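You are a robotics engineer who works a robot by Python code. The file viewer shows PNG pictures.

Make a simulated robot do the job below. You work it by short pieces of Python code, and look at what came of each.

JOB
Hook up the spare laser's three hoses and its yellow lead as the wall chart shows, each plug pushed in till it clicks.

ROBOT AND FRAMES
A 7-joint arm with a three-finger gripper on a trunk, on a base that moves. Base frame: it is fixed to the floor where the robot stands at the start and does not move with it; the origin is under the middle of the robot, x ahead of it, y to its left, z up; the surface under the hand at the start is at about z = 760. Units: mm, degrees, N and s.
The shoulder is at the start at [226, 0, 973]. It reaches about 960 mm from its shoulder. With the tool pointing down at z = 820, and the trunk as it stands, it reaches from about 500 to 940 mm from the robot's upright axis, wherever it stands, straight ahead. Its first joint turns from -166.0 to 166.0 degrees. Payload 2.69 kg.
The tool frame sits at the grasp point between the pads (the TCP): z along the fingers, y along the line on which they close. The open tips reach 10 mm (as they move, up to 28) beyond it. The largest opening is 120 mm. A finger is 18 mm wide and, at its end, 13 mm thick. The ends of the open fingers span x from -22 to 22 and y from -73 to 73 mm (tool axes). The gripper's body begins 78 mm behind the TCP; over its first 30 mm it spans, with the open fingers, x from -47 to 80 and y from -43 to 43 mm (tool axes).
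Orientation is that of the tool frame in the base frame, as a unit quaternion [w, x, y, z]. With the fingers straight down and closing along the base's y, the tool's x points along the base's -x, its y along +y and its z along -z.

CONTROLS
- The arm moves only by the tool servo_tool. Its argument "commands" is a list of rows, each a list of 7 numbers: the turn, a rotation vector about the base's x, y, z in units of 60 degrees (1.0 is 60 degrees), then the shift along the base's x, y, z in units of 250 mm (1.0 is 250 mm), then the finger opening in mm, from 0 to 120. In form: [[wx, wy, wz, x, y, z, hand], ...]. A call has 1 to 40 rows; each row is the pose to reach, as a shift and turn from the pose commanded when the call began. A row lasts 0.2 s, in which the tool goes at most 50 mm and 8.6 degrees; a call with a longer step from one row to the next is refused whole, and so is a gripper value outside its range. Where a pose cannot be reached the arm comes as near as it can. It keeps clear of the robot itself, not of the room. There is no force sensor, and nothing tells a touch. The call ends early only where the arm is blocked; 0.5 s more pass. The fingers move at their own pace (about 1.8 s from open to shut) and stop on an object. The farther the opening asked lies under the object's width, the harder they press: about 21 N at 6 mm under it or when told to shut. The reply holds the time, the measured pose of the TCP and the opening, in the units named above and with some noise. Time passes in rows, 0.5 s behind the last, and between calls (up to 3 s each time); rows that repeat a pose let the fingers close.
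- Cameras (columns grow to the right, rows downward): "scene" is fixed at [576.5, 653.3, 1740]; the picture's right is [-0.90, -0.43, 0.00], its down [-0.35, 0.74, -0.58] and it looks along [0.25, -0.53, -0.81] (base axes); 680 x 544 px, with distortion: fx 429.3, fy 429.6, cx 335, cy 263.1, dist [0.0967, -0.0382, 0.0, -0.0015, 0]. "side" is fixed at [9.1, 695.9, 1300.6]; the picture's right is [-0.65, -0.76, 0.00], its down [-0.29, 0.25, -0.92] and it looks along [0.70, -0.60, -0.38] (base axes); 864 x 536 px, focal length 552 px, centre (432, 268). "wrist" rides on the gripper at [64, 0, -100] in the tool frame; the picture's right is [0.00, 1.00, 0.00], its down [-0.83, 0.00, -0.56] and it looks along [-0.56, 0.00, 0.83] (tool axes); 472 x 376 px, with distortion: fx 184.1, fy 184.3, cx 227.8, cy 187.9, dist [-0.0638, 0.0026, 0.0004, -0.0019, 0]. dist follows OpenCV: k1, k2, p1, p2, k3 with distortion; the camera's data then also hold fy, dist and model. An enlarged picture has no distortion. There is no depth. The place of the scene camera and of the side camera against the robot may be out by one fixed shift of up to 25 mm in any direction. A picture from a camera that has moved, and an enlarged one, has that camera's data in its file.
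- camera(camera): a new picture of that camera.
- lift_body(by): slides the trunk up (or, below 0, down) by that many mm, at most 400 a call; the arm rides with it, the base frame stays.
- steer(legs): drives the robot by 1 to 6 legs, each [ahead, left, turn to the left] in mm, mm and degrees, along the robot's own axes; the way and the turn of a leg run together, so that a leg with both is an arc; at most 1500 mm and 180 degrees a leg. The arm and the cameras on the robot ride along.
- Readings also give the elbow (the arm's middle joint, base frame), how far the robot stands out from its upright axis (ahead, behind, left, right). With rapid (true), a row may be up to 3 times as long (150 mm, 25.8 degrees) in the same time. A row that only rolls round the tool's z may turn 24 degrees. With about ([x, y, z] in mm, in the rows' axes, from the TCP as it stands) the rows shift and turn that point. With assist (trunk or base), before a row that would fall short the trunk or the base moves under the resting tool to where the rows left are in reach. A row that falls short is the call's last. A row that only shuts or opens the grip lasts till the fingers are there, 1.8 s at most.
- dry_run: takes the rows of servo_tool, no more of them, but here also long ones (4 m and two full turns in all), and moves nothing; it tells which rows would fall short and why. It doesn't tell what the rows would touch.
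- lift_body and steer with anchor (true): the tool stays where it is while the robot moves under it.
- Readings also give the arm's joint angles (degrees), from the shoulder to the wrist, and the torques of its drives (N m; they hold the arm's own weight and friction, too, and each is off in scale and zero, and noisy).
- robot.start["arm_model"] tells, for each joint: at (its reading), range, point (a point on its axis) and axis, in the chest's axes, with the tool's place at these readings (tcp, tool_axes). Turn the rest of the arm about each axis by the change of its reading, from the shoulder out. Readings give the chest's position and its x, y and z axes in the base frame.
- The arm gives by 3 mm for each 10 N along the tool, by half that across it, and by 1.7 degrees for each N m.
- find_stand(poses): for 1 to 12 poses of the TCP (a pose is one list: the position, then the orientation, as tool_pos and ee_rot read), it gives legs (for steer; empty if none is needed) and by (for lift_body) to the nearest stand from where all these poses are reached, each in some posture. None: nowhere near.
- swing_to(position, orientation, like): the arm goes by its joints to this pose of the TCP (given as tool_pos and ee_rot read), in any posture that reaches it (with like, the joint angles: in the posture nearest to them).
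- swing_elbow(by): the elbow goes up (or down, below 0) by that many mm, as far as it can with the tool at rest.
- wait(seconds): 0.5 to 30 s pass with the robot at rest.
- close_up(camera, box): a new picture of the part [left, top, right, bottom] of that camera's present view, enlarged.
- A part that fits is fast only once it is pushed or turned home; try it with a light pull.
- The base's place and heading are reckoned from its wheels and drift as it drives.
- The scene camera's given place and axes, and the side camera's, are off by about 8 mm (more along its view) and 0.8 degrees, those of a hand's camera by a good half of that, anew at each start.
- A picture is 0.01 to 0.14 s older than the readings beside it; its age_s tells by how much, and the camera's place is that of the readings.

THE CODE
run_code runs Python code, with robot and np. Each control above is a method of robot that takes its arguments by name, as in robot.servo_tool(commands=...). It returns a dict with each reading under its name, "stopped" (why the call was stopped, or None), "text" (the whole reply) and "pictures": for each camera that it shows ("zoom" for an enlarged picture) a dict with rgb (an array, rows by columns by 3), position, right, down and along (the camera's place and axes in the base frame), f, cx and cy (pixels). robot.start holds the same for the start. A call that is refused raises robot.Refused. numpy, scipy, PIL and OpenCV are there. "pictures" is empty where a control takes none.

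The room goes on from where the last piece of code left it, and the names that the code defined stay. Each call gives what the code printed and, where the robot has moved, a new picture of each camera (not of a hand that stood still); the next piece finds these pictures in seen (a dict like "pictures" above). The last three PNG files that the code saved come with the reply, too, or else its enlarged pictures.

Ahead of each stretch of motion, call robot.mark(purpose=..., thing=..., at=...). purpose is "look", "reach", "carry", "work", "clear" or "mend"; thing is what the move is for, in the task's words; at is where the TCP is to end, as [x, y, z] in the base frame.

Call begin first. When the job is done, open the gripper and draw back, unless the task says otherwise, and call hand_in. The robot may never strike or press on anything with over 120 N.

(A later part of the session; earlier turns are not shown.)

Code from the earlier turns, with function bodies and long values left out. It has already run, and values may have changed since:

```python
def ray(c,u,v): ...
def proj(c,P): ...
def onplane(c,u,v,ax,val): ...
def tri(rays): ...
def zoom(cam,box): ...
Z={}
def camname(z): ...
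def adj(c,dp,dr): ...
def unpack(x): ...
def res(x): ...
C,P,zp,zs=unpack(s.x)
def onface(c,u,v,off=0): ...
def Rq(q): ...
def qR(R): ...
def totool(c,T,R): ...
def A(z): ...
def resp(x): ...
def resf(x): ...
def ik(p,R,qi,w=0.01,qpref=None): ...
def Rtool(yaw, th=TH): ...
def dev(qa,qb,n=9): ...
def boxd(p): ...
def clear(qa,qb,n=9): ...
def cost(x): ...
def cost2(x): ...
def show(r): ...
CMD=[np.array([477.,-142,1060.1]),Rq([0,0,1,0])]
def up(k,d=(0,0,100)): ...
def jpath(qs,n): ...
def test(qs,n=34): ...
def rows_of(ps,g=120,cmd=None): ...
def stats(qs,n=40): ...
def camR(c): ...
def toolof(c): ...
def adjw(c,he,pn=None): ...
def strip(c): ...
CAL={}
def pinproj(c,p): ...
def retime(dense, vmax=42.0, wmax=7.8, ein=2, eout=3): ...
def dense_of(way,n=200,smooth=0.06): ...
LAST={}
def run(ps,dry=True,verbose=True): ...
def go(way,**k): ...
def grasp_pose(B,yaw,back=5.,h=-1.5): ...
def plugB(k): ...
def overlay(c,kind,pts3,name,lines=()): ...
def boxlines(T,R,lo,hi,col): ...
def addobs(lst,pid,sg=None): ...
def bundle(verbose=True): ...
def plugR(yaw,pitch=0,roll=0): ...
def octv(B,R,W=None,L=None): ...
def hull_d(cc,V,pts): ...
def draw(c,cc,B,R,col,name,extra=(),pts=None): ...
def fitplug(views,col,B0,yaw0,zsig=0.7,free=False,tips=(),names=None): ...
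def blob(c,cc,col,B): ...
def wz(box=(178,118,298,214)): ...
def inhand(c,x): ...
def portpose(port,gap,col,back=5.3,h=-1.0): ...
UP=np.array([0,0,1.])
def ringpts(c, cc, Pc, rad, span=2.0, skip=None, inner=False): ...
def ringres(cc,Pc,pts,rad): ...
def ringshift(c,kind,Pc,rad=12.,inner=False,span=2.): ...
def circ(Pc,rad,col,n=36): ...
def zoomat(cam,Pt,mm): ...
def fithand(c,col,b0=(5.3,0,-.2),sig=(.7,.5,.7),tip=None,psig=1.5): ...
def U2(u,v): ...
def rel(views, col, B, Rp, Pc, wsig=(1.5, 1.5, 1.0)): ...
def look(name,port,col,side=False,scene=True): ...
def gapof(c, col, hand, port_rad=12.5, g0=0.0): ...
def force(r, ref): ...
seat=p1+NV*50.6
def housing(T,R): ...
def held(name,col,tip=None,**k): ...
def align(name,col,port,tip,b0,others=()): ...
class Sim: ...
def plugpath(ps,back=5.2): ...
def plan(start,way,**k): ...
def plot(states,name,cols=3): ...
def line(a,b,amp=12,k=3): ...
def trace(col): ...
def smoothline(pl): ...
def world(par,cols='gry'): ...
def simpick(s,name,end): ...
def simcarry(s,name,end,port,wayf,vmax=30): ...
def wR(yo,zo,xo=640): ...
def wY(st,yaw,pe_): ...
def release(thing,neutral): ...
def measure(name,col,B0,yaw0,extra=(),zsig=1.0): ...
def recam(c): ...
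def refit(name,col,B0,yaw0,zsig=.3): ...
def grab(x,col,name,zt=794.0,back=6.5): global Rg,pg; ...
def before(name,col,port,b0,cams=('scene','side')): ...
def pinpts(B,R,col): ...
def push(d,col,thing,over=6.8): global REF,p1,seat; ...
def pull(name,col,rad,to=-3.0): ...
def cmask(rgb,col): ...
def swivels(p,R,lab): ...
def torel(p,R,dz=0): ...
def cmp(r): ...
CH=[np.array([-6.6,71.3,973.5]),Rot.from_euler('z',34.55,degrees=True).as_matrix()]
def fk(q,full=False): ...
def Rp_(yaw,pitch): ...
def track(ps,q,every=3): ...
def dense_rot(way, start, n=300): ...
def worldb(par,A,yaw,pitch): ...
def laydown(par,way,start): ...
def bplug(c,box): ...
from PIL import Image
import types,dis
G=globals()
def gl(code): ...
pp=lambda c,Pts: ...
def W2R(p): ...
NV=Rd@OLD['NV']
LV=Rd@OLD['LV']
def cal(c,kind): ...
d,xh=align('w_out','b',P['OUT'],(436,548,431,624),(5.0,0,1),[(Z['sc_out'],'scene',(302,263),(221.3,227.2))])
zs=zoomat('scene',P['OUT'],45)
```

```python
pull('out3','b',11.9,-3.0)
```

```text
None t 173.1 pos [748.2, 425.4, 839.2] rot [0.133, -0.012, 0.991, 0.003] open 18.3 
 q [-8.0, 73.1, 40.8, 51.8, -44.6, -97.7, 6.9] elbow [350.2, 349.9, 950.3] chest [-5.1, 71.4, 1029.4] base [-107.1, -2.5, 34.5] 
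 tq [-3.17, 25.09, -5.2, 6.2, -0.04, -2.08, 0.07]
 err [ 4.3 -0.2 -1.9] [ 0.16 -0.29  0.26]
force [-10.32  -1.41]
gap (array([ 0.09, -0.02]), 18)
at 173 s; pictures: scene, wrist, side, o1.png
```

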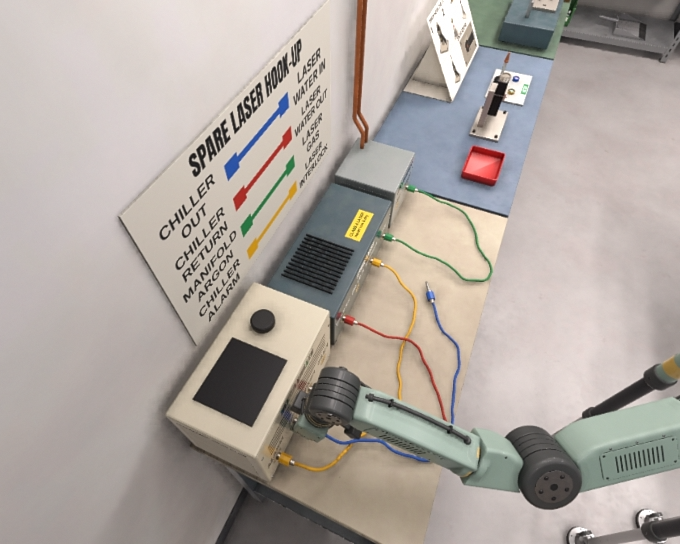

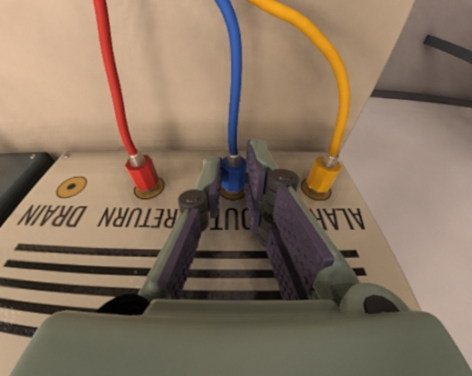

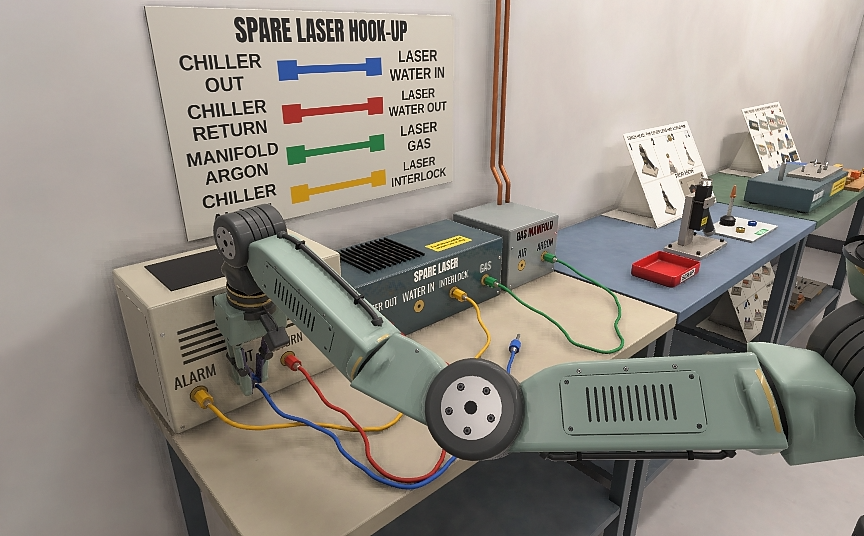

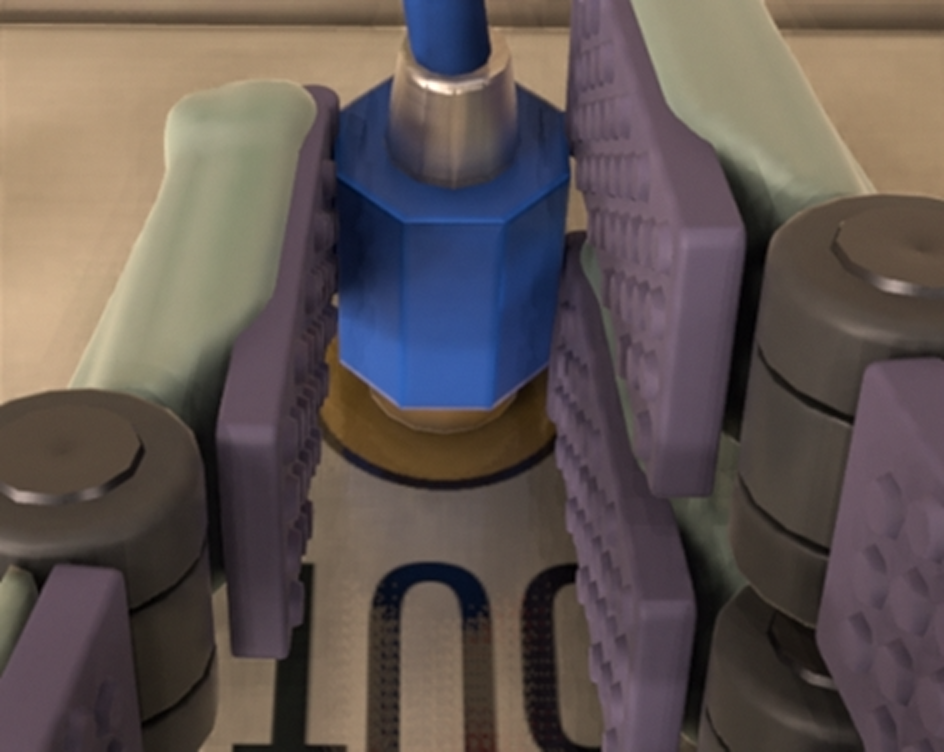

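```python
cs=cal(seen['scene'],'scene'); cd=cal(seen['side'],'side')
Bq=tri([ray(cs,431,296),ray(cd,514.5,345.5)]); print(Bq)
zs=zoomat('scene',Bq[0],130); zd=zoomat('side',Bq[0],130)
Image.fromarray(zs['rgb']).save('o1.png'); Image.fromarray(zd['rgb']).save('o2.png')
print([ (i_.opname,i_.argval) for i_ in dis.get_instructions(measure.__code__) if i_.opname.startswith(('LOAD','STORE'))])
print([ (i_.opname,i_.argval) for i_ in dis.get_instructions(release.__code__) if i_.opname.startswith(('LOAD','STORE'))])
print([ (i_.opname,i_.argval) for i_ in dis.get_instructions(grab.__code__) if i_.opname.startswith(('LOAD','STORE'))])
print([ (i_.opname,i_.argval) for i_ in dis.get_instructions(refit.__code__) if i_.opname.startswith(('LOAD','STORE'))])
print([ (i_.opname,i_.argval) for i_ in dis.get_instructions(recam.__code__) if i_.opname.startswith(('LOAD','STORE'))])
print([ (i_.opname,i_.argval) for i_ in dis.get_instructions(track.__code__) if i_.opname.startswith(('LOAD','STORE'))])
```

```text
(array([608.32,  -9.89, 773.66]), [0.3454287111137042, 0.34542871111387])
[('LOAD_GLOBAL', 'CUR'), ('LOAD_ATTR', 'clear'), ('LOAD_GLOBAL', 'robot'), ('LOAD_ATTR', 'camera'), ('LOAD_CONST', 'wrist'), ('LOAD_CONST', ('camera',)), ('LOAD_CONST', 'pictures'), ('LOAD_CONST', 'wrist'), ('LOAD_GLOBAL', 'CUR'), ('LOAD_CONST', 'wrist'), ('STORE_SUBSCR', None), ('LOAD_GLOBAL', 'np'), ('LOAD_ATTR', 'array'), ('LOAD_GLOBAL', 'np'), ('LOAD_ATTR', 'cos'), ('LOAD_GLOBAL', 'np'), ('LOAD_ATTR', 'radians'), ('LOAD_FAST', 'yaw0'), ('LOAD_GLOBAL', 'np'), ('LOAD_ATTR', 'sin'), ('LOAD_GLOBAL', 'np'), ('LOAD_ATTR', 'radians'), ('LOAD_FAST', 'yaw0'), ('LOAD_CONST', 0), ('STORE_FAST', 'a'), ('LOAD_GLOBAL', 'zoomat'), ('LOAD_CONST', 'wrist'), ('LOAD_GLOBAL', 'np'), ('LOAD_ATTR', 'array'), ('LOAD_FAST', 'B0'),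 ('LOAD_FAST', 'a'), ('LOAD_CONST', 8), ('LOAD_CONST', 95), ('LOAD_GLOBAL', 'Z'), ('LOAD_CONST', 'w_'), ('LOAD_FAST', 'name'), ('STORE_SUBSCR', None), ('LOAD_GLOBAL', 'Z'), ('LOAD_CONST', 'w_'), ('LOAD_FAST', 'name'), ('LOAD_CONST', 'wrist'), ('STORE_FAST', 'views'), ('LOAD_FAST', 'extra'), ('STORE_FAST', 'cam'), ('LOAD_GLOBAL', 'robot'), ('LOAD_ATTR', 'camera'), ('LOAD_FAST', 'cam'), ('LOAD_CONST', ('camera',)), ('LOAD_CONST', 'pictures'), ('LOAD_FAST', 'cam'), ('LOAD_GLOBAL', 'CUR'), ('LOAD_FAST', 'cam'), ('STORE_SUBSCR', None), ('LOAD_GLOBAL', 'zoomat'), ('LOAD_FAST', 'cam'), ('LOAD_GLOBAL', 'np'), ('LOAD_ATTR', 'array'), ('LOAD_FAST', 'B0'), ('LOAD_FAST', 'a'), ('LOAD_CONST', 8), ('LOAD_CONST', 130), ('STORE_FAST_LOAD_FAST', ('c', 'views')), ('LOAD_ATTR', 'append'), ('LOAD_FAST_LOAD_FAST', ('c', 'cam')), ('LOAD_GLOBAL', 'CUR'), ('LOAD_ATTR', 'clear'), ('LOAD_GLOBAL', 'fitplug'), ('LOAD_FAST_LOAD_FAST', ('views', 'col')), ('LOAD_FAST_LOAD_FAST', ('B0', 'yaw0')), ('LOAD_FAST', 'zsig'), ('LOAD_CONST', ('zsig',)), ('STORE_FAST_STORE_FAST', ('x', 'c_')), ('LOAD_GLOBAL', 'toolof'), ('LOAD_GLOBAL', 'Z'), ('LOAD_CONST', 'w_'), ('LOAD_FAST', 'name'), ('STORE_FAST_STORE_FAST', ('T', 'R')), ('LOAD_GLOBAL', 'print'), ('LOAD_CONST', 'plug'), ('LOAD_FAST', 'x'), ('LOAD_CONST', None), ('LOAD_CONST', 6), ('LOAD_CONST', 'cost'), ('LOAD_GLOBAL', 'round'), ('LOAD_FAST', 'c_'), ('LOAD_CONST', 1), ('LOAD_CONST', 'in hand'), ('LOAD_GLOBAL', 'inhand'), ('LOAD_GLOBAL', 'Z'), ('LOAD_CONST', 'w_'), ('LOAD_FAST', 'name'), ('LOAD_FAST', 'x'), ('LOAD_CONST', 'meas-cmd'), ('LOAD_FAST', 'T'), ('LOAD_GLOBAL', 'CMD'), ('LOAD_CONST', 0), ('LOAD_FAST', 'x')]
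[('LOAD_GLOBAL', 'robot'), ('LOAD_ATTR', 'mark'), ('LOAD_CONST', 'clear'), ('LOAD_FAST_LOAD_FAST', ('thing', 'neutral')), ('LOAD_CONST', (-16, 0, 28)), ('LOAD_ATTR', 'round'), ('LOAD_CONST', 0), ('LOAD_ATTR', 'tolist'), ('LOAD_CONST', ('purpose', 'thing', 'at')), ('LOAD_GLOBAL', 'run'), ('LOAD_FAST', 'neutral'), ('LOAD_GLOBAL', 'NV'), ('LOAD_CONST', 1.2), ('LOAD_GLOBAL', 'CMD'), ('LOAD_CONST', 1), ('LOAD_CONST', 6), ('LOAD_FAST', 'neutral'), ('LOAD_GLOBAL', 'NV'), ('LOAD_CONST', 0.8), ('LOAD_GLOBAL', 'CMD'), ('LOAD_CONST', 1), ('LOAD_CONST', 32), ('LOAD_CONST', False), ('LOAD_CONST', ('verbose',))]
[('LOAD_GLOBAL', 'grasp_pose'), ('LOAD_FAST', 'x'), ('LOAD_CONST', None), ('LOAD_CONST', 3), ('LOAD_FAST', 'x'), ('LOAD_CONST', 3), ('LOAD_FAST', 'back'), ('LOAD_CONST', -1.3), ('STORE_GLOBAL', 'pg'), ('STORE_GLOBAL', 'Rg'), ('LOAD_FAST', 'zt'), ('LOAD_GLOBAL', 'pg'), ('LOAD_CONST', 2), ('STORE_SUBSCR', None), ('LOAD_GLOBAL', 'CMD'), ('LOAD_CONST', 0), ('LOAD_GLOBAL', 'pg'), ('STORE_FAST', 'd'), ('LOAD_GLOBAL', 'retime'), ('LOAD_GLOBAL', 'dense_of'), ('LOAD_GLOBAL', 'pg'), ('LOAD_FAST', 'd'), ('LOAD_CONST', 0), ('LOAD_CONST', 0.12), ('LOAD_FAST', 'd'), ('LOAD_CONST', 1), ('LOAD_CONST', 0.12), ('LOAD_CONST', 26), ('LOAD_GLOBAL', 'Rg'), ('LOAD_CONST', 32), ('LOAD_GLOBAL', 'pg'), ('LOAD_GLOBAL', 'Rg'), ('LOAD_CONST', 31), ('LOAD_CONST', 24), ('LOAD_CONST', ('vmax',)), ('LOAD_GLOBAL', 'pg'), ('LOAD_GLOBAL', 'Rg'), ('LOAD_CONST', 6), ('STORE_FAST', 'ps'), ('LOAD_GLOBAL', 'run'), ('LOAD_FAST', 'ps'), ('STORE_FAST', 'r'), ('LOAD_GLOBAL', 'held'), ('LOAD_CONST', 'w_'), ('LOAD_FAST', 'name'), ('LOAD_FAST_LOAD_FAST', ('col', 'back')), ('LOAD_CONST', 0), ('LOAD_CONST', 1), ('LOAD_CONST', ('b0',))]
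[('LOAD_GLOBAL', 'fitplug'), ('LOAD_GLOBAL', 'recam'), ('LOAD_GLOBAL', 'Z'), ('LOAD_CONST', 'w_'), ('LOAD_FAST', 'name'), ('LOAD_CONST', 'wrist'), ('LOAD_FAST_LOAD_FAST', ('col', 'B0')), ('LOAD_FAST_LOAD_FAST', ('yaw0', 'zsig')), ('LOAD_CONST', ('zsig',)), ('STORE_FAST_STORE_FAST', ('x', 'c_')), ('LOAD_GLOBAL', 'print'), ('LOAD_CONST', 'refit'), ('LOAD_FAST', 'x'), ('LOAD_CONST', None), ('LOAD_CONST', 6), ('LOAD_GLOBAL', 'round'), ('LOAD_FAST', 'c_'), ('LOAD_CONST', 1), ('LOAD_FAST', 'x')]
[('LOAD_GLOBAL', 'dict'), ('LOAD_FAST', 'c'), ('STORE_FAST', 'c'), ('LOAD_GLOBAL', 'CMD'), ('STORE_FAST_STORE_FAST', ('T', 'R')), ('LOAD_FAST', 'R'), ('LOAD_GLOBAL', 'RCT'), ('STORE_FAST_LOAD_FAST', ('M', 'T')), ('LOAD_FAST', 'R'), ('LOAD_GLOBAL', 'PCT'), ('LOAD_FAST', 'c'), ('LOAD_CONST', 'position'), ('STORE_SUBSCR', None), ('LOAD_FAST', 'M'), ('LOAD_CONST', None), ('LOAD_CONST', None), ('LOAD_CONST', 0), ('LOAD_FAST', 'M'), ('LOAD_CONST', None), ('LOAD_CONST', None), ('LOAD_CONST', 1), ('LOAD_FAST', 'M'), ('LOAD_CONST', None), ('LOAD_CONST', None), ('LOAD_CONST', 2), ('LOAD_FAST', 'c'), ('LOAD_CONST', 'right'), ('STORE_SUBSCR', None), ('LOAD_FAST', 'c'), ('LOAD_CONST', 'down'), ('STORE_SUBSCR', None), ('LOAD_FAST', 'c'), ('LOAD_CONST', 'along'), ('STORE_SUBSCR', None), ('LOAD_FAST', 'c')]
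[('LOAD_GLOBAL', 'enumerate'), ('LOAD_FAST', 'ps'), ('STORE_FAST_STORE_FAST', ('i', 'w')), ('LOAD_GLOBAL', 'ik'), ('LOAD_FAST', 'w'), ('LOAD_CONST', 0), ('LOAD_FAST', 'w'), ('LOAD_CONST', 1), ('LOAD_FAST', 'q'), ('STORE_FAST_STORE_FAST', ('q', 'e')), ('LOAD_FAST_LOAD_FAST', ('i', 'every')), ('LOAD_CONST', 0), ('LOAD_FAST', 'i'), ('LOAD_GLOBAL', 'len'), ('LOAD_FAST', 'ps'), ('LOAD_CONST', 1), ('LOAD_GLOBAL', 'print'), ('LOAD_FAST_LOAD_FAST', ('i', 'w')), ('LOAD_CONST', 0), ('LOAD_ATTR', 'round'), ('LOAD_CONST', 0), ('LOAD_FAST', 'q'), ('LOAD_ATTR', 'round'), ('LOAD_CONST', 0), ('LOAD_GLOBAL', 'round'), ('LOAD_FAST', 'e'), ('LOAD_CONST', 1), ('LOAD_CONST', 'elbow'), ('LOAD_GLOBAL', 'fk'), ('LOAD_FAST', 'q'), ('LOAD_CONST', True), ('LOAD_CONST', 2), ('LOAD_CONST', 3), ('LOAD_ATTR', 'round'), ('LOAD_CONST', 0), ('LOAD_CONST', 'wrist'), ('LOAD_GLOBAL', 'fk'), ('LOAD_FAST', 'q'), ('LOAD_CONST', True), ('LOAD_CONST', 2), ('LOAD_CONST', 5), ('LOAD_ATTR', 'round'), ('LOAD_CONST', 0), ('LOAD_FAST', 'q')]
at 173 s; pictures: o1.png, o2.png
```

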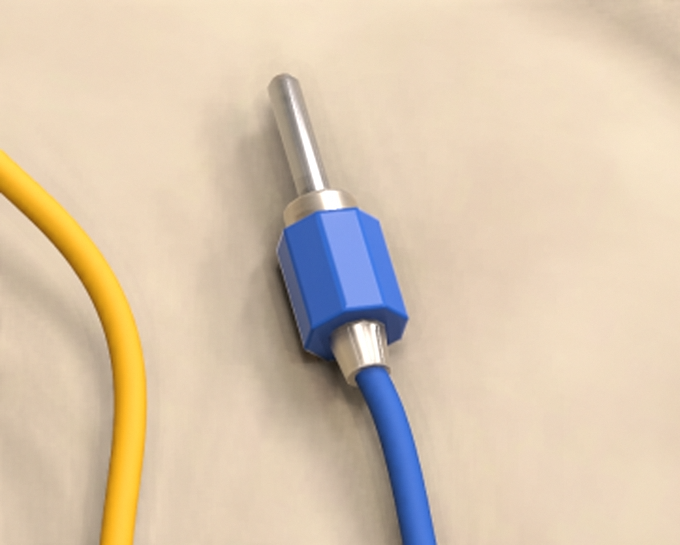

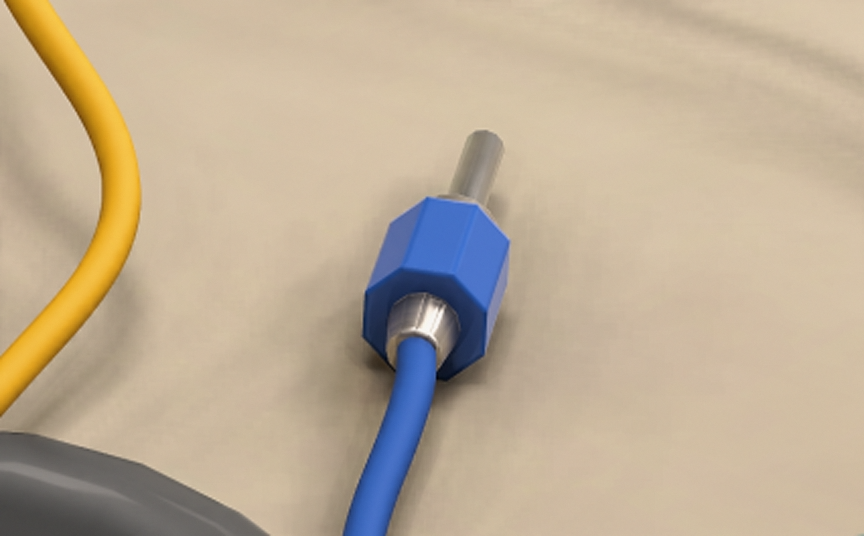

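```python
czs=cal(zs,'scene'); czd=cal(zd,'side')
tp=tri([ray(czs,283,76),ray(czd,485,137)]); bk=tri([ray(czs,370,372),ray(czd,417,349)]); print(tp,bk)
v_=tp[0]-bk[0]; print(np.degrees(np.arctan2(v_[1],v_[0])),np.degrees(np.arcsin(v_[2]/np.linalg.norm(v_))),np.linalg.norm(v_))
yw=np.degrees(np.arctan2(v_[1],v_[0]))
xf,cf=fitplug([(zs,'scene'),(zd,'side')],'b',Bq[0]-[0,0,3],yw,zsig=3)
print(xf,cf,CAL.get('zp'))
print(LAST['r'].keys())
```

```text
(array([633.07, -50.65, 771.4 ]), [0.03255172759028584, 0.03255172759064988]) (array([598.48,   5.22, 770.81]), [0.17794806208868244, 0.1779480620885256])
-58.237548924543304 0.5150382422531135 65.72024719439615
[609.04 -11.31 770.38 -59.04  -0.16   0.21  18.4   21.9 ] 3.0010541337998076 769.0
dict_keys(['stopped', 'text', 'time_s', 'tool_pos', 'ee_rot', 'opening', 'joint angles', 'joint torques', 'elbow', "joints allow a turn about the tool's z of", 'trunk travel left (down, up)', 'robot x, y, heading', 'stands out', 'chest position', 'chest axes', 'pictures'])
at 173 s; pictures: f0.png, f1.png
```

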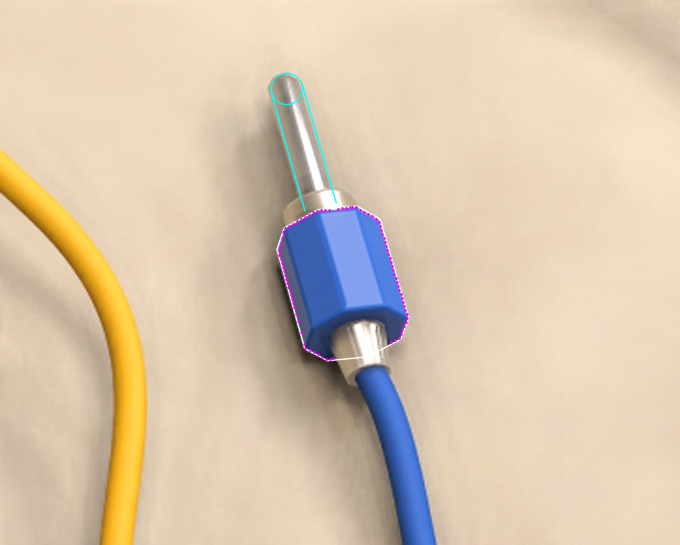

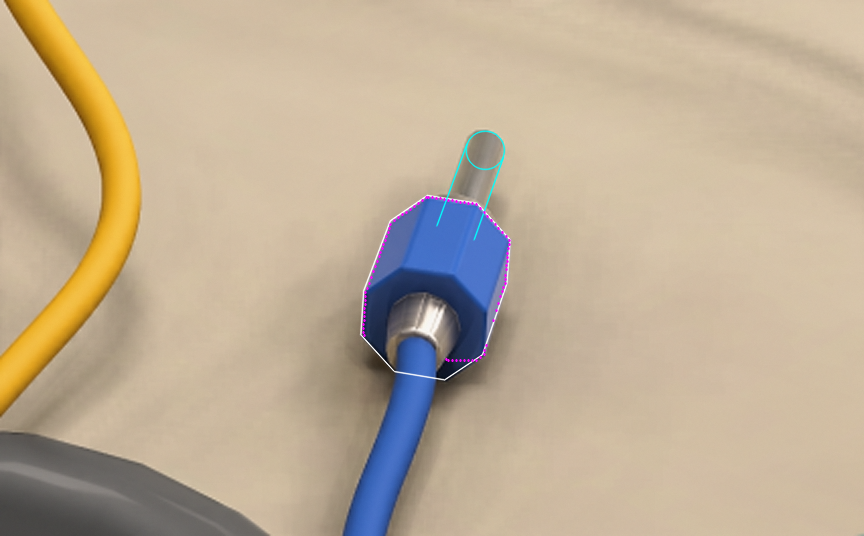

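```python
B0=np.array([609.0,-11.3,769.0]); yB=-58.7
pg,Rg=grasp_pose(B0,yB,6.5,-1.3); ah=np.array([np.cos(np.radians(yB)),np.sin(np.radians(yB)),0])
pre=pg-ah*22+[0,0,55]
print(pg,pre)
sA=np.array([748.0,425.6,841.1]); Re=CMD[1]
q0=np.array(LAST['r']['joint angles'])
print(CH)
way=[(sA+[-15,0,30],Re,32),(np.array([690,370,900.]),Rtool(-6),32),(np.array([620,150,895.]),Rtool(-42),32),(pre,Rg,32)]
sv=CMD[0].copy()
ps=retime(dense_of(way))
print(len(ps))
q1=track(ps,q0,2)
peW,ReW=portpose(P['WIN']+np.array([0.3,-1,-1.1]),18,'b',6.5,-1.0)
q2=track([(pg,Rg),(pg+[20,10,40],Rtool(-40)),(np.array([670,50,845.]),Rtool(-10)),(peW,ReW),(peW+NV*55,ReW)],q1,1)
```

```text
[601.97   0.27 793.97] [590.54  19.07 848.97]
[array([  -6.6,   71.3, 1028.5]), array([[ 0.82, -0.57,  0.  ],
       [ 0.57,  0.82,  0.  ],
       [ 0.  ,  0.  ,  1.  ]])]
15
0 [741. 426. 854.] [  13.   32.   45.    2.   38. -115.  103.] 23.0 elbow [313. 384. 933.] wrist [ 646.  407. 1073.]
2 [707. 398. 894.] [  11.   40.   51.    2.   25. -110.  102.] 1.5 elbow [311. 398. 979.] wrist [ 644.  400. 1121.]
4 [672. 330. 900.] [   9.   37.   51.   17.   21. -106.  100.] 0.0 elbow [298. 405. 959.] wrist [ 613.  343. 1127.]
6 [648. 256. 899.] [  10.   34.   52.   27.   18. -104.  102.] 0.0 elbow [302. 398. 945.] wrist [ 593.  281. 1126.]
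8 [628. 181. 896.] [  13.   33.   53.   33.   14. -103.  104.] 0.0 elbow [317. 382. 937.] wrist [ 579.  218. 1124.]
10 [609. 106. 887.] [  18.   32.   55.   38.   13. -104.  105.] 0.0 elbow [336. 359. 930.] wrist [ 568.  152. 1114.]
12 [595.  45. 862.] [  23.   30.   58.   40.   14. -106.  106.] 0.0 elbow [351. 334. 917.] wrist [ 561.   95. 1089.]
14 [591.  19. 849.] [  25.   29.   60.   40.   14. -107.  106.] 0.0 elbow [358. 322. 912.] wrist [ 559.   71. 1076.]
0 [602.   0. 794.] [  26.   26.   64.   38.   20. -112.  108.] 0.0 elbow [355. 310. 887.] wrist [ 570.   52. 1021.]
1 [622.  10. 834.] [  28.   29.   60.   36.   22. -108.   90.] 0.0 elbow [368. 303. 908.] wrist [ 575.   49. 1061.]
2 [670.  50. 845.] [  31.   31.   58.   29.   29. -106.   67.] 0.0 elbow [379. 294. 922.] wrist [ 610.   61. 1072.]
3 [706.  69. 840.] [  33.   32.   58.   20.   32. -107.   62.] 0.0 elbow [388. 283. 931.] wrist [ 645.   68. 1067.]
4 [761.  70. 840.] [  39.   37.   57.    5.   32. -112.   69.] 0.0 elbow [408. 251. 956.] wrist [ 700.   69. 1067.]
at 173 s; pictures: none, as the robot has not moved
```

```python
for n in ['fk','ik','track','run','dense_of','retime','go','force','pull','push','grab','measure','before','look','held','portpose','grasp_pose','fitplug','gapof','rel','zoomat']:
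    print(n,sorted(x_ for x_ in gl(G[n].__code__) if x_ in G and not callable(G[x_]) and not isinstance(G[x_],types.ModuleType)))
am=robot.start['arm_model']; print(am if len(str(am))<1500 else str(am)[:1500])
```

```text
fk ['AM', 'AP', 'CH', 'axs', 'q0']
ik ['rng']
track []
run ['CMD', 'GRIP', 'LAST', 'robot']
dense_of ['CMD', 'GRIP']
retime []
go []
force ['LV', 'NV', 'ZT']
pull ['CMD', 'NV', 'REF', 'Z', 'seat', 'xh']
push ['CMD', 'LAST', 'LV', 'NV', 'PIN', 'REF', 'UP', 'p1', 'robot', 'seat']
grab ['CMD', 'Rg', 'pg']
measure ['CMD', 'CUR', 'Z', 'robot']
before ['CUR', 'NV', 'Z', 'robot']
look ['NV', 'Z']
held ['Z']
portpose ['NV', 'YAW']
grasp_pose ['ZT']
fitplug ['CAL', 'PL', 'PW']
gapof ['LV', 'PL', 'UP', 'ZT']
rel ['LV', 'NV']
zoomat ['CUR', 'seen']
{'at': [-38.22, 112.31, 46.06, 117.8, 46.37, 112.97, 82.04], 'range': [[-164.0, 164.0], [-66.0, 124.0], [-147.0, 147.0], [2.0, 147.0], [-164.0, 164.0], [-115.0, 115.0], [-172.0, 172.0]], 'point': [[100.0, 0.0, 100.0], [100.0, 0.0, 0.0], [178.5, 61.8, 41.0], [370.1, 180.3, 159.3], [381.9, 81.2, 226.7], [350.6, -141.9, 322.4], [350.6, -142.0, 252.4]], 'axis': [[0.0, 0.0, -1.0], [0.6187, -0.7856, 0.0], [0.7268, 0.5724, 0.3796], [0.6441, -0.3761, -0.6661], [-0.1281, -0.9115, 0.3908], [0.9903, -0.1391, 0.0001], [0.0, -0.0006, -1.0]], 'slides': [False, False, False, False, False, False, False], 'tcp': [350.6, -142.1, 87.0], 'tool_axes': [[-1.0, 0.0006, 0.0], [0.0006, 1.0, -0.0006], [0.0, -0.0006, -1.0]]}
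at 173 s; pictures: none, as the robot has not moved
```

```python
q0=np.array(am['at'],float)
qn=np.array(LAST['r']['joint angles'])
print(fk(qn)[0], LAST['r']['tool_pos'])
qa=track(ps,qn,2)
qb=track([(pg,Rg),(pg+[20,10,40],Rtool(-40)),(np.array([670,50,845.]),Rtool(-10)),(peW,ReW),(peW+NV*55,ReW)],qa,1)
```

```text
[747.1  426.05 838.73] [748.2, 425.4, 839.2]
0 [741. 426. 854.] [  -9.   74.   40.   53.  -45. -100.    6.] 0.0 elbow [349. 353. 953.] wrist [ 680.  424. 1081.]
2 [707. 398. 894.] [ -12.   72.   40.   67.  -48. -109.    3.] 0.0 elbow [334. 366. 942.] wrist [ 646.  401. 1122.]
4 [672. 330. 900.] [ -13.   67.   41.   83.  -52. -115.    2.] 0.0 elbow [322. 366. 913.] wrist [ 613.  343. 1127.]
6 [648. 256. 899.] [ -15.   67.   47.   93.  -62. -115.    1.] 0.0 elbow [318. 368. 908.] wrist [ 593.  281. 1126.]
8 [628. 181. 896.] [ -12.   66.   50.   99.  -67. -115.    2.] 0.0 elbow [328. 355. 903.] wrist [ 580.  218. 1124.]
10 [609. 106. 887.] [  -7.   65.   52.  104.  -69. -115.    2.] 0.0 elbow [344. 331. 895.] wrist [ 568.  152. 1115.]
12 [595.  45. 862.] [  -3.   63.   56.  106.  -69. -112.    3.] 0.0 elbow [354. 306. 881.] wrist [ 561.   95. 1089.]
14 [591.  19. 849.] [  -1.   62.   57.  106.  -68. -111.    4.] 0.0 elbow [358. 295. 876.] wrist [ 559.   71. 1076.]
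0 [602.   0. 794.] [  -1.   58.   62.  104.  -62. -106.    6.] 0.0 elbow [350. 284. 852.] wrist [ 570.   52. 1021.]
1 [622.  10. 834.] [   2.   61.   58.  102.  -60. -109.  -12.] 0.0 elbow [366. 276. 872.] wrist [ 575.   49. 1061.]
2 [670.  50. 845.] [   5.   64.   55.   95.  -52. -111.  -33.] 0.0 elbow [378. 268. 888.] wrist [ 610.   61. 1072.]
3 [706.  69. 840.] [   7.   66.   54.   86.  -48. -109.  -38.] 0.0 elbow [387. 259. 900.] wrist [ 645.   68. 1067.]
4 [761.  70. 840.] [  12.   71.   53.   71.  -48. -103.  -33.] 0.0 elbow [408. 233. 931.] wrist [ 700.   69. 1067.]
at 173 s; pictures: none, as the robot has not moved
```

```python
release('blue hose plug in the chiller OUT port',sA)
way=[(sA+[-15,0,30],Re,32),(np.array([692,375,884.]),Rtool(-6),32),(np.array([622,150,876.]),Rtool(-42),32),(pre,Rg,32)]
robot.mark(purpose='reach',thing='second blue hose plug',at=[float(v) for v in pg.round(0)])
r=go(way)
x=measure('b2','b',B0,yB); x=refit('b2','b',B0,yB)
```

```text
None t 177.3 pos [589.4, 19.6, 848.1] rot [0.115, 0.486, 0.864, -0.061] open 32.0 
 q [-8.2, 75.1, 71.2, 106.4, -79.7, -96.9, -0.5] elbow [355.2, 341.8, 947.0] chest [-6.9, 70.6, 1028.9] base [-107.5, -2.6, 34.5] 
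 tq [-0.22, 16.39, -10.83, 1.94, 0.01, 0.53, 0.05]
 err [-1.1  0.5 -0.9] [ 0.23 -0.29  0.03]
plug [608.21 -13.38 768.04 -58.65  -0.11   0.08] cost 1.7 in hand (array([ 30.15,   0.19, -54.18]), np.float64(-0.0023796813380221144), np.float64(0.018535409784533406)) meas-cmd [-1.94 -1.06 -0.4 ]
refit [609.87 -12.35 768.89 -58.69  -0.13   0.01] 1.7
at 177 s; pictures: scene, wrist, side, f0.png
```

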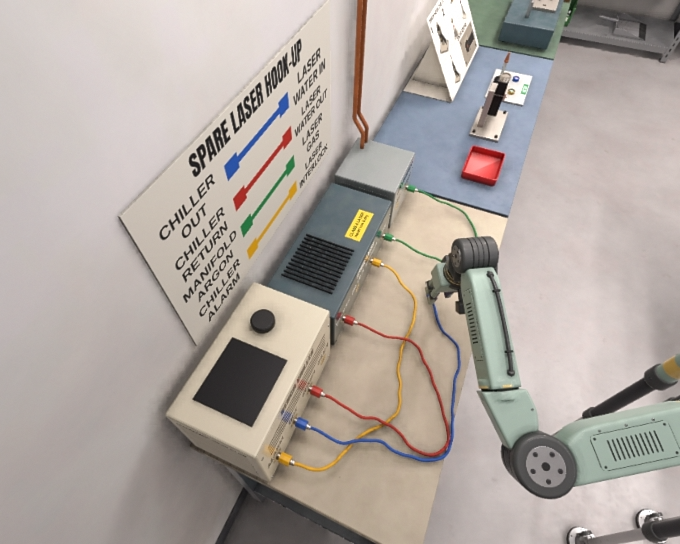

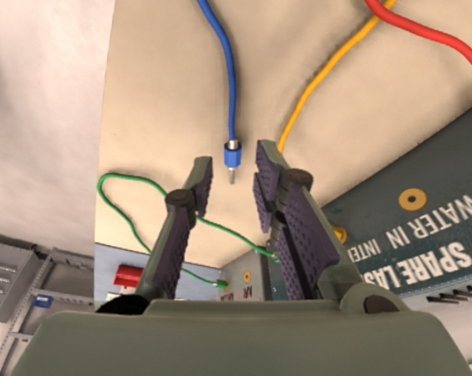

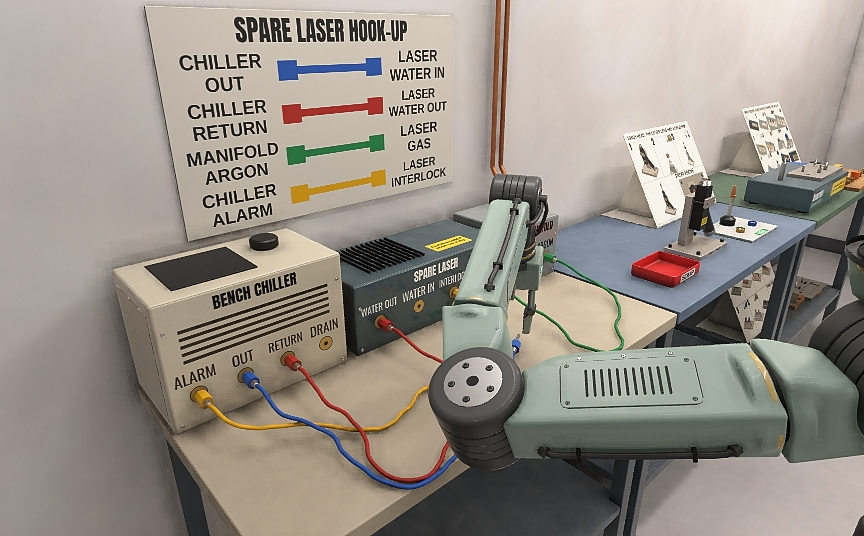

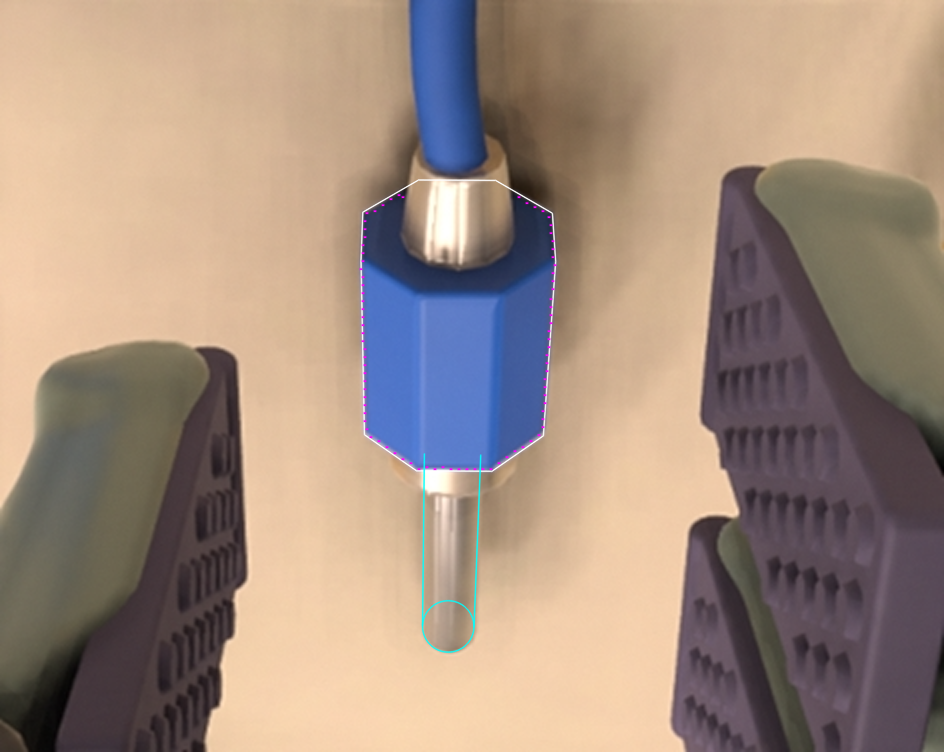

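```python
xh=grab(x,'b','b2h')
```

```text
None t 179.5 pos [603.3, -0.8, 794.1] rot [0.113, 0.486, 0.864, -0.063] open 18.7 
 q [-6.1, 70.9, 75.5, 103.5, -74.1, -93.0, 0.8] elbow [356.6, 326.3, 919.6] chest [-6.9, 70.6, 1028.9] base [-107.5, -2.6, 34.5] 
 tq [0.12, 16.85, -10.31, 2.03, 0.03, 0.51, 0.05]
 err [ 0.5 -0.   0.1] [ 0.14  0.02 -0.02]
[ 6.53  0.06  0.74  0.23 -2.72  0.37]
at 180 s; pictures: scene, wrist, side, o1.png
```

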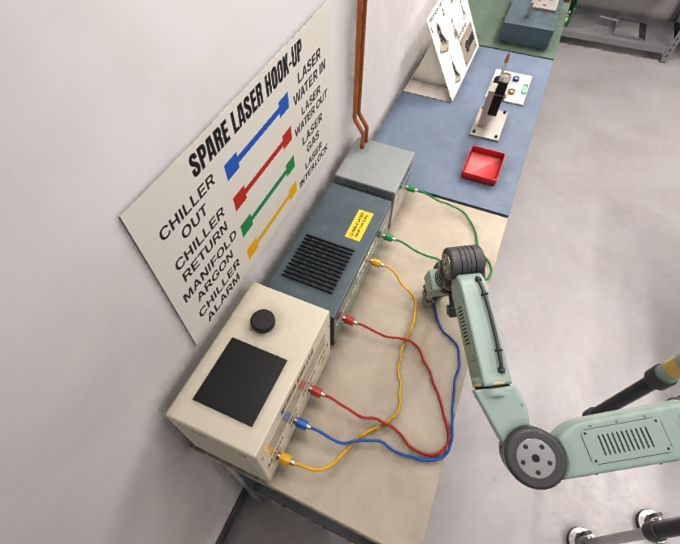

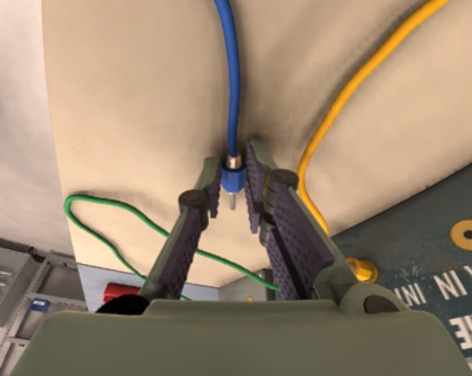

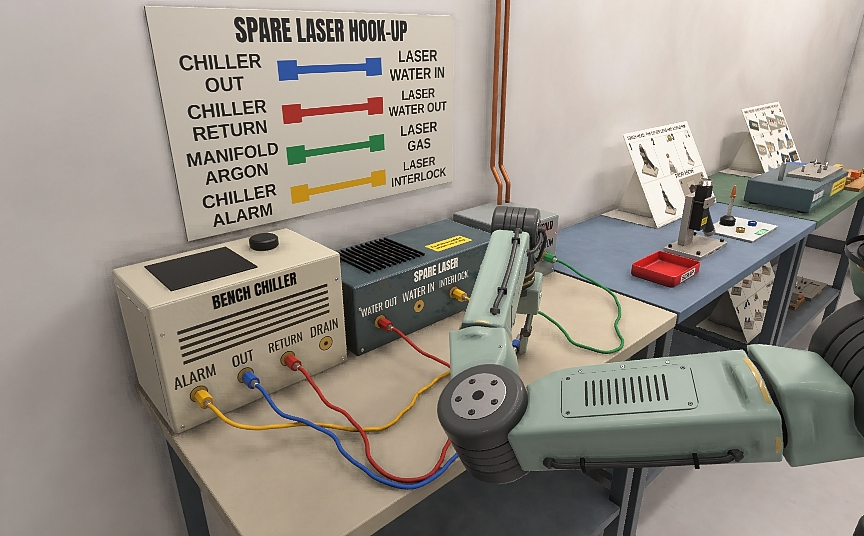

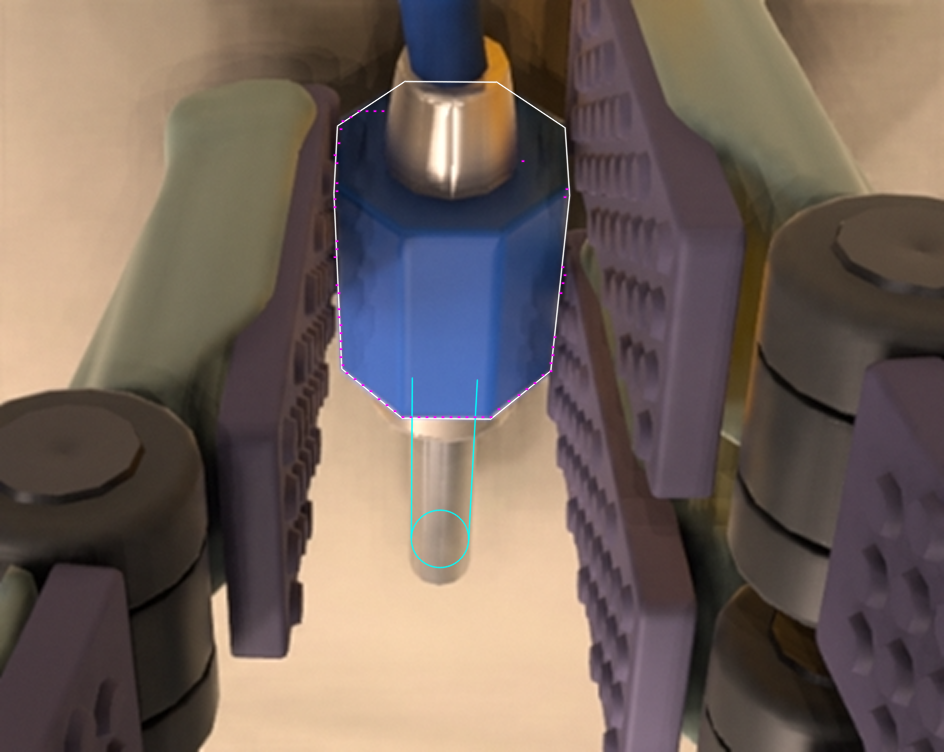

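```python
peW,ReW=portpose(P['WIN']+np.array([0.3,-1,-0.9]),16,'b',6.6,-1.0)
print(peW)
way=[(pg+[3,8,38],Rtool(-55),6),(np.array([628,42,856.]),Rtool(-28),6),(np.array([672,66,848.]),Rtool(-4),6),(peW,ReW,6)]
robot.mark(purpose='carry',thing='second blue hose plug, to the laser WATER IN port',at=[float(v) for v in peW.round(0)])
r=go(way,vmax=26,wmax=7)
before('win','b',P['WIN'],(6.6,0,1))
```

```text
[707.7   69.17 839.71]
None t 182.6 pos [707.3, 67.6, 839.6] rot [0.128, -0.008, 0.992, -0.001] open 18.3 
 q [0.5, 77.8, 70.6, 85.7, -64.8, -97.6, -45.6] elbow [387.3, 300.0, 965.7] chest [-6.9, 70.6, 1029.2] base [-107.5, -2.6, 34.5] 
 tq [0.58, 20.19, -10.2, 2.11, 0.38, 0.44, 0.05]
 err [-0.4 -1.6 -0.1] [-0.24  0.29 -0.14]
[ 5.28 -0.03  2.15  0.23 -4.61  0.42]
at 183 s; pictures: scene, wrist, side, o1.png, o2.png, o3.png
```

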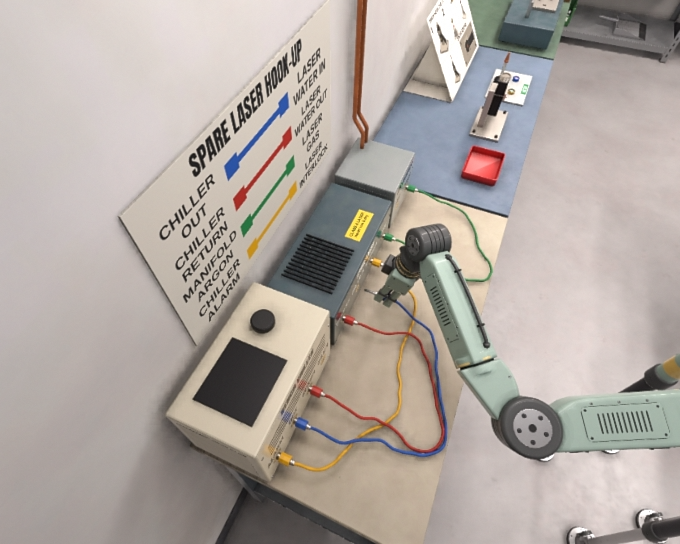

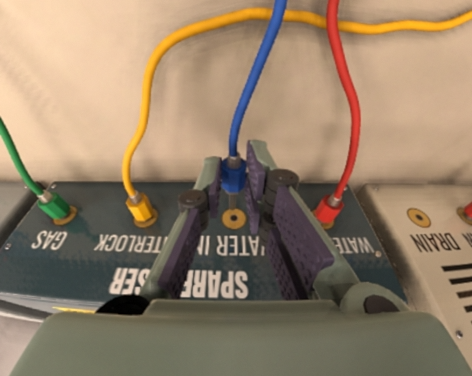

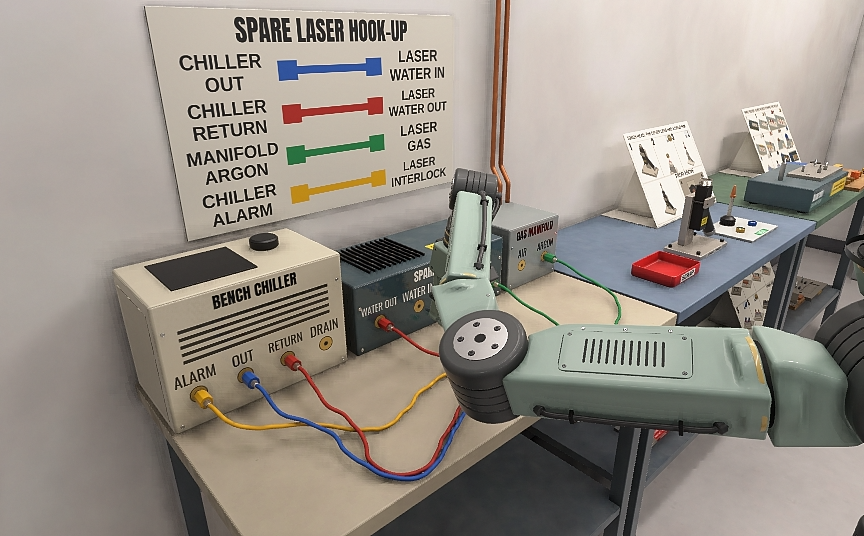

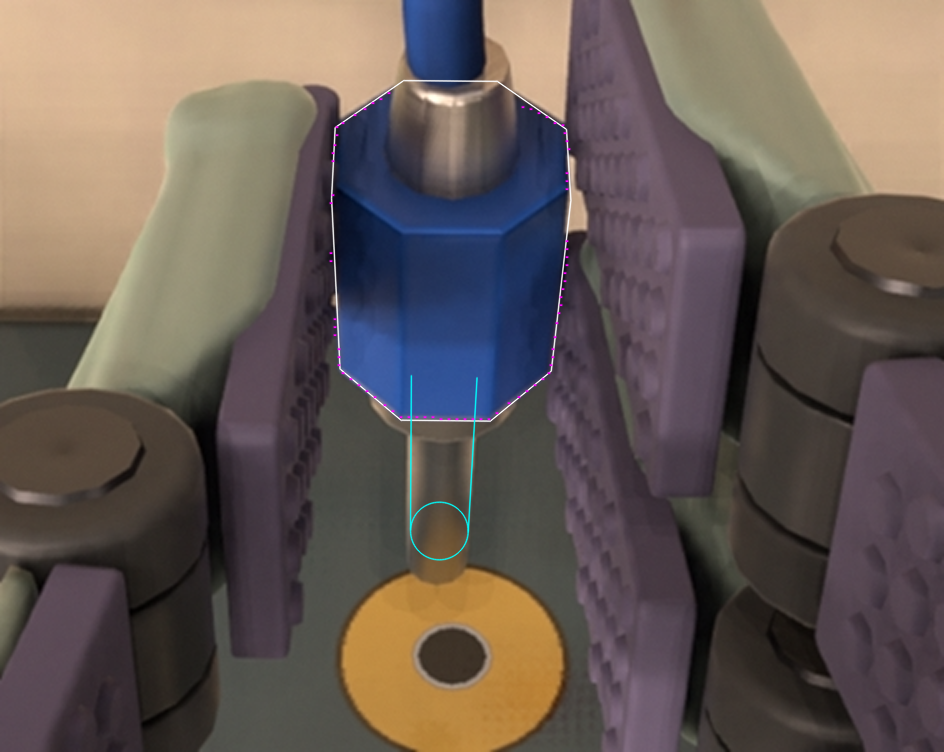

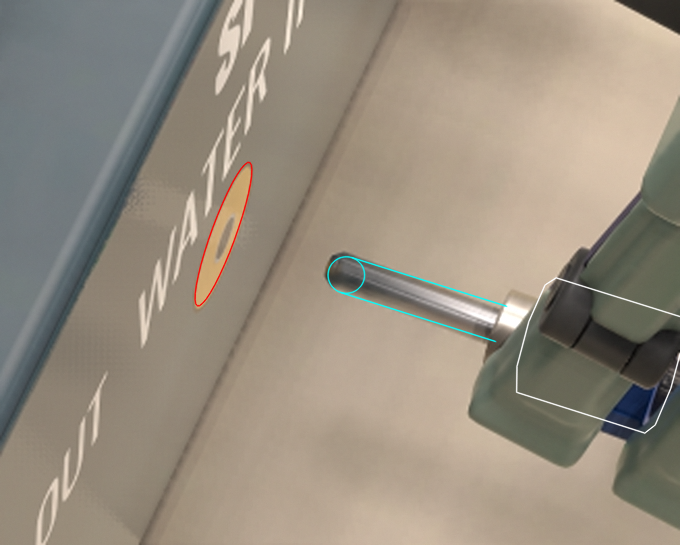

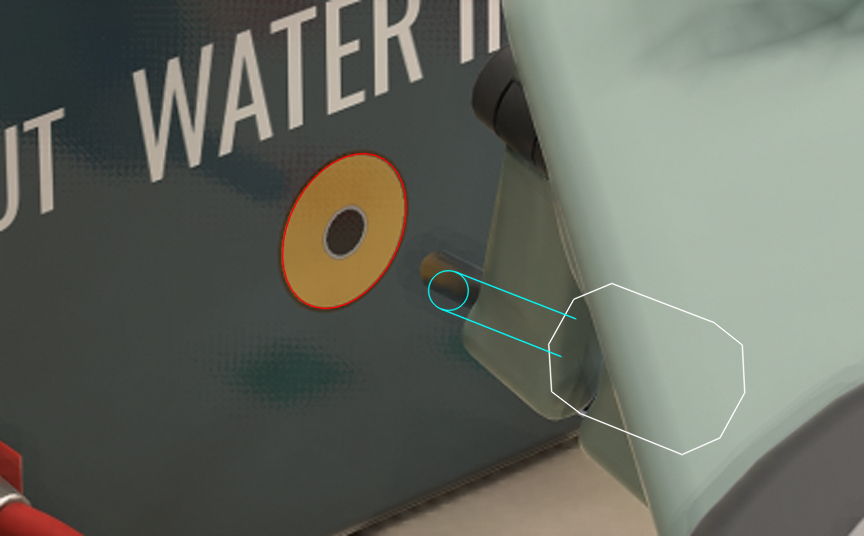

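```python
print([k for k in Z if 'win' in k])
d,xh=align('w_win','b',P['WIN'],(438,556,452,656),(6.6,0,1),[(Z['sc_win'],'scene',(329,268),(225,238)),(Z['si_win'] if 'si_win' in Z else Z['sd_win'],'side',(432,267),(345,231))])
```

```text
['w_win', 'sc_win', 's_win']
Traceback (most recent call last):
  File "code132", line 3, in <module>
    d,xh=align('w_win','b',P['WIN'],(438,556,452,656),(6.6,0,1),[(Z['sc_win'],'scene',(329,268),(225,238)),(Z['si_win'] if 'si_win' in Z else Z['sd_win'],'side',(432,267),(345,231))])
                                                                                                                                              ~^^^^^^^^^^
KeyError: 'sd_win'
at 183 s; pictures: none, as the robot has not moved
```

```python
d,xh=align('w_win','b',P['WIN'],(438,556,452,656),(6.6,0,1),[(Z['sc_win'],'scene',(329,268),(225,238)),(Z['s_win'],'side',(432,267),(345,231))])
print(toolof(Z['w_win'])[0],CMD[0])
```

```text
hand [ 6.29  0.01  1.01  0.08 -0.11  0.4 ] axis yaw/pitch -0.14312469809018435 -0.33541152686244574 
port [784.05  70.59 814.13] ring r 4.379030854634926 
wrist only [-16.56  -1.84   0.21]
all (array([-14.91,  -1.85,  -0.59]), array([ 0.55, -0.01, -0.21, -1.09, -0.03,  0.6 ]), np.float64(1.736182350617423))
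[707.35  67.65 839.93] [707.7   69.17 839.71]
at 183 s; pictures: none, as the robot has not moved
```

```python
p0_=CMD[0].copy(); pn=p0_+NV*8.5+LV*1.85+UP*0.4
robot.mark(purpose='carry',thing='second blue hose plug, to the laser WATER IN port',at=[float(v) for v in pn.round(0)])
r=run([(p0_+(pn-p0_)*a_,CMD[1],6) for a_ in (0.5,1.0)])
before('win','b',P['WIN'],(6.6,0,1))
Image.fromarray(Z['sc_win']['rgb']).crop((170,160,370,320)).resize((1000,800),Image.LANCZOS).save('o2.png')
Image.fromarray(Z['s_win']['rgb']).crop((270,150,470,310)).resize((1000,800),Image.LANCZOS).save('o3.png')
```

```text
None t 183.4 pos [715.9, 71.4, 839.4] rot [0.128, -0.007, 0.992, -0.002] open 18.3 
 q [1.2, 78.0, 70.5, 83.5, -64.6, -97.0, -44.3] elbow [385.2, 293.6, 967.4] chest [-6.9, 70.7, 1029.2] base [-107.5, -2.6, 34.5] 
 tq [-0.27, 21.25, -10.26, 2.52, 0.33, 0.39, 0.01]
 err [-0.3  0.2 -0.7] [-0.33  0.29 -0.26]
[ 5.71  0.01  1.7   0.35 -3.6   0.1 ]
at 183 s; pictures: scene, wrist, side, o1.png, o2.png, o3.png
```

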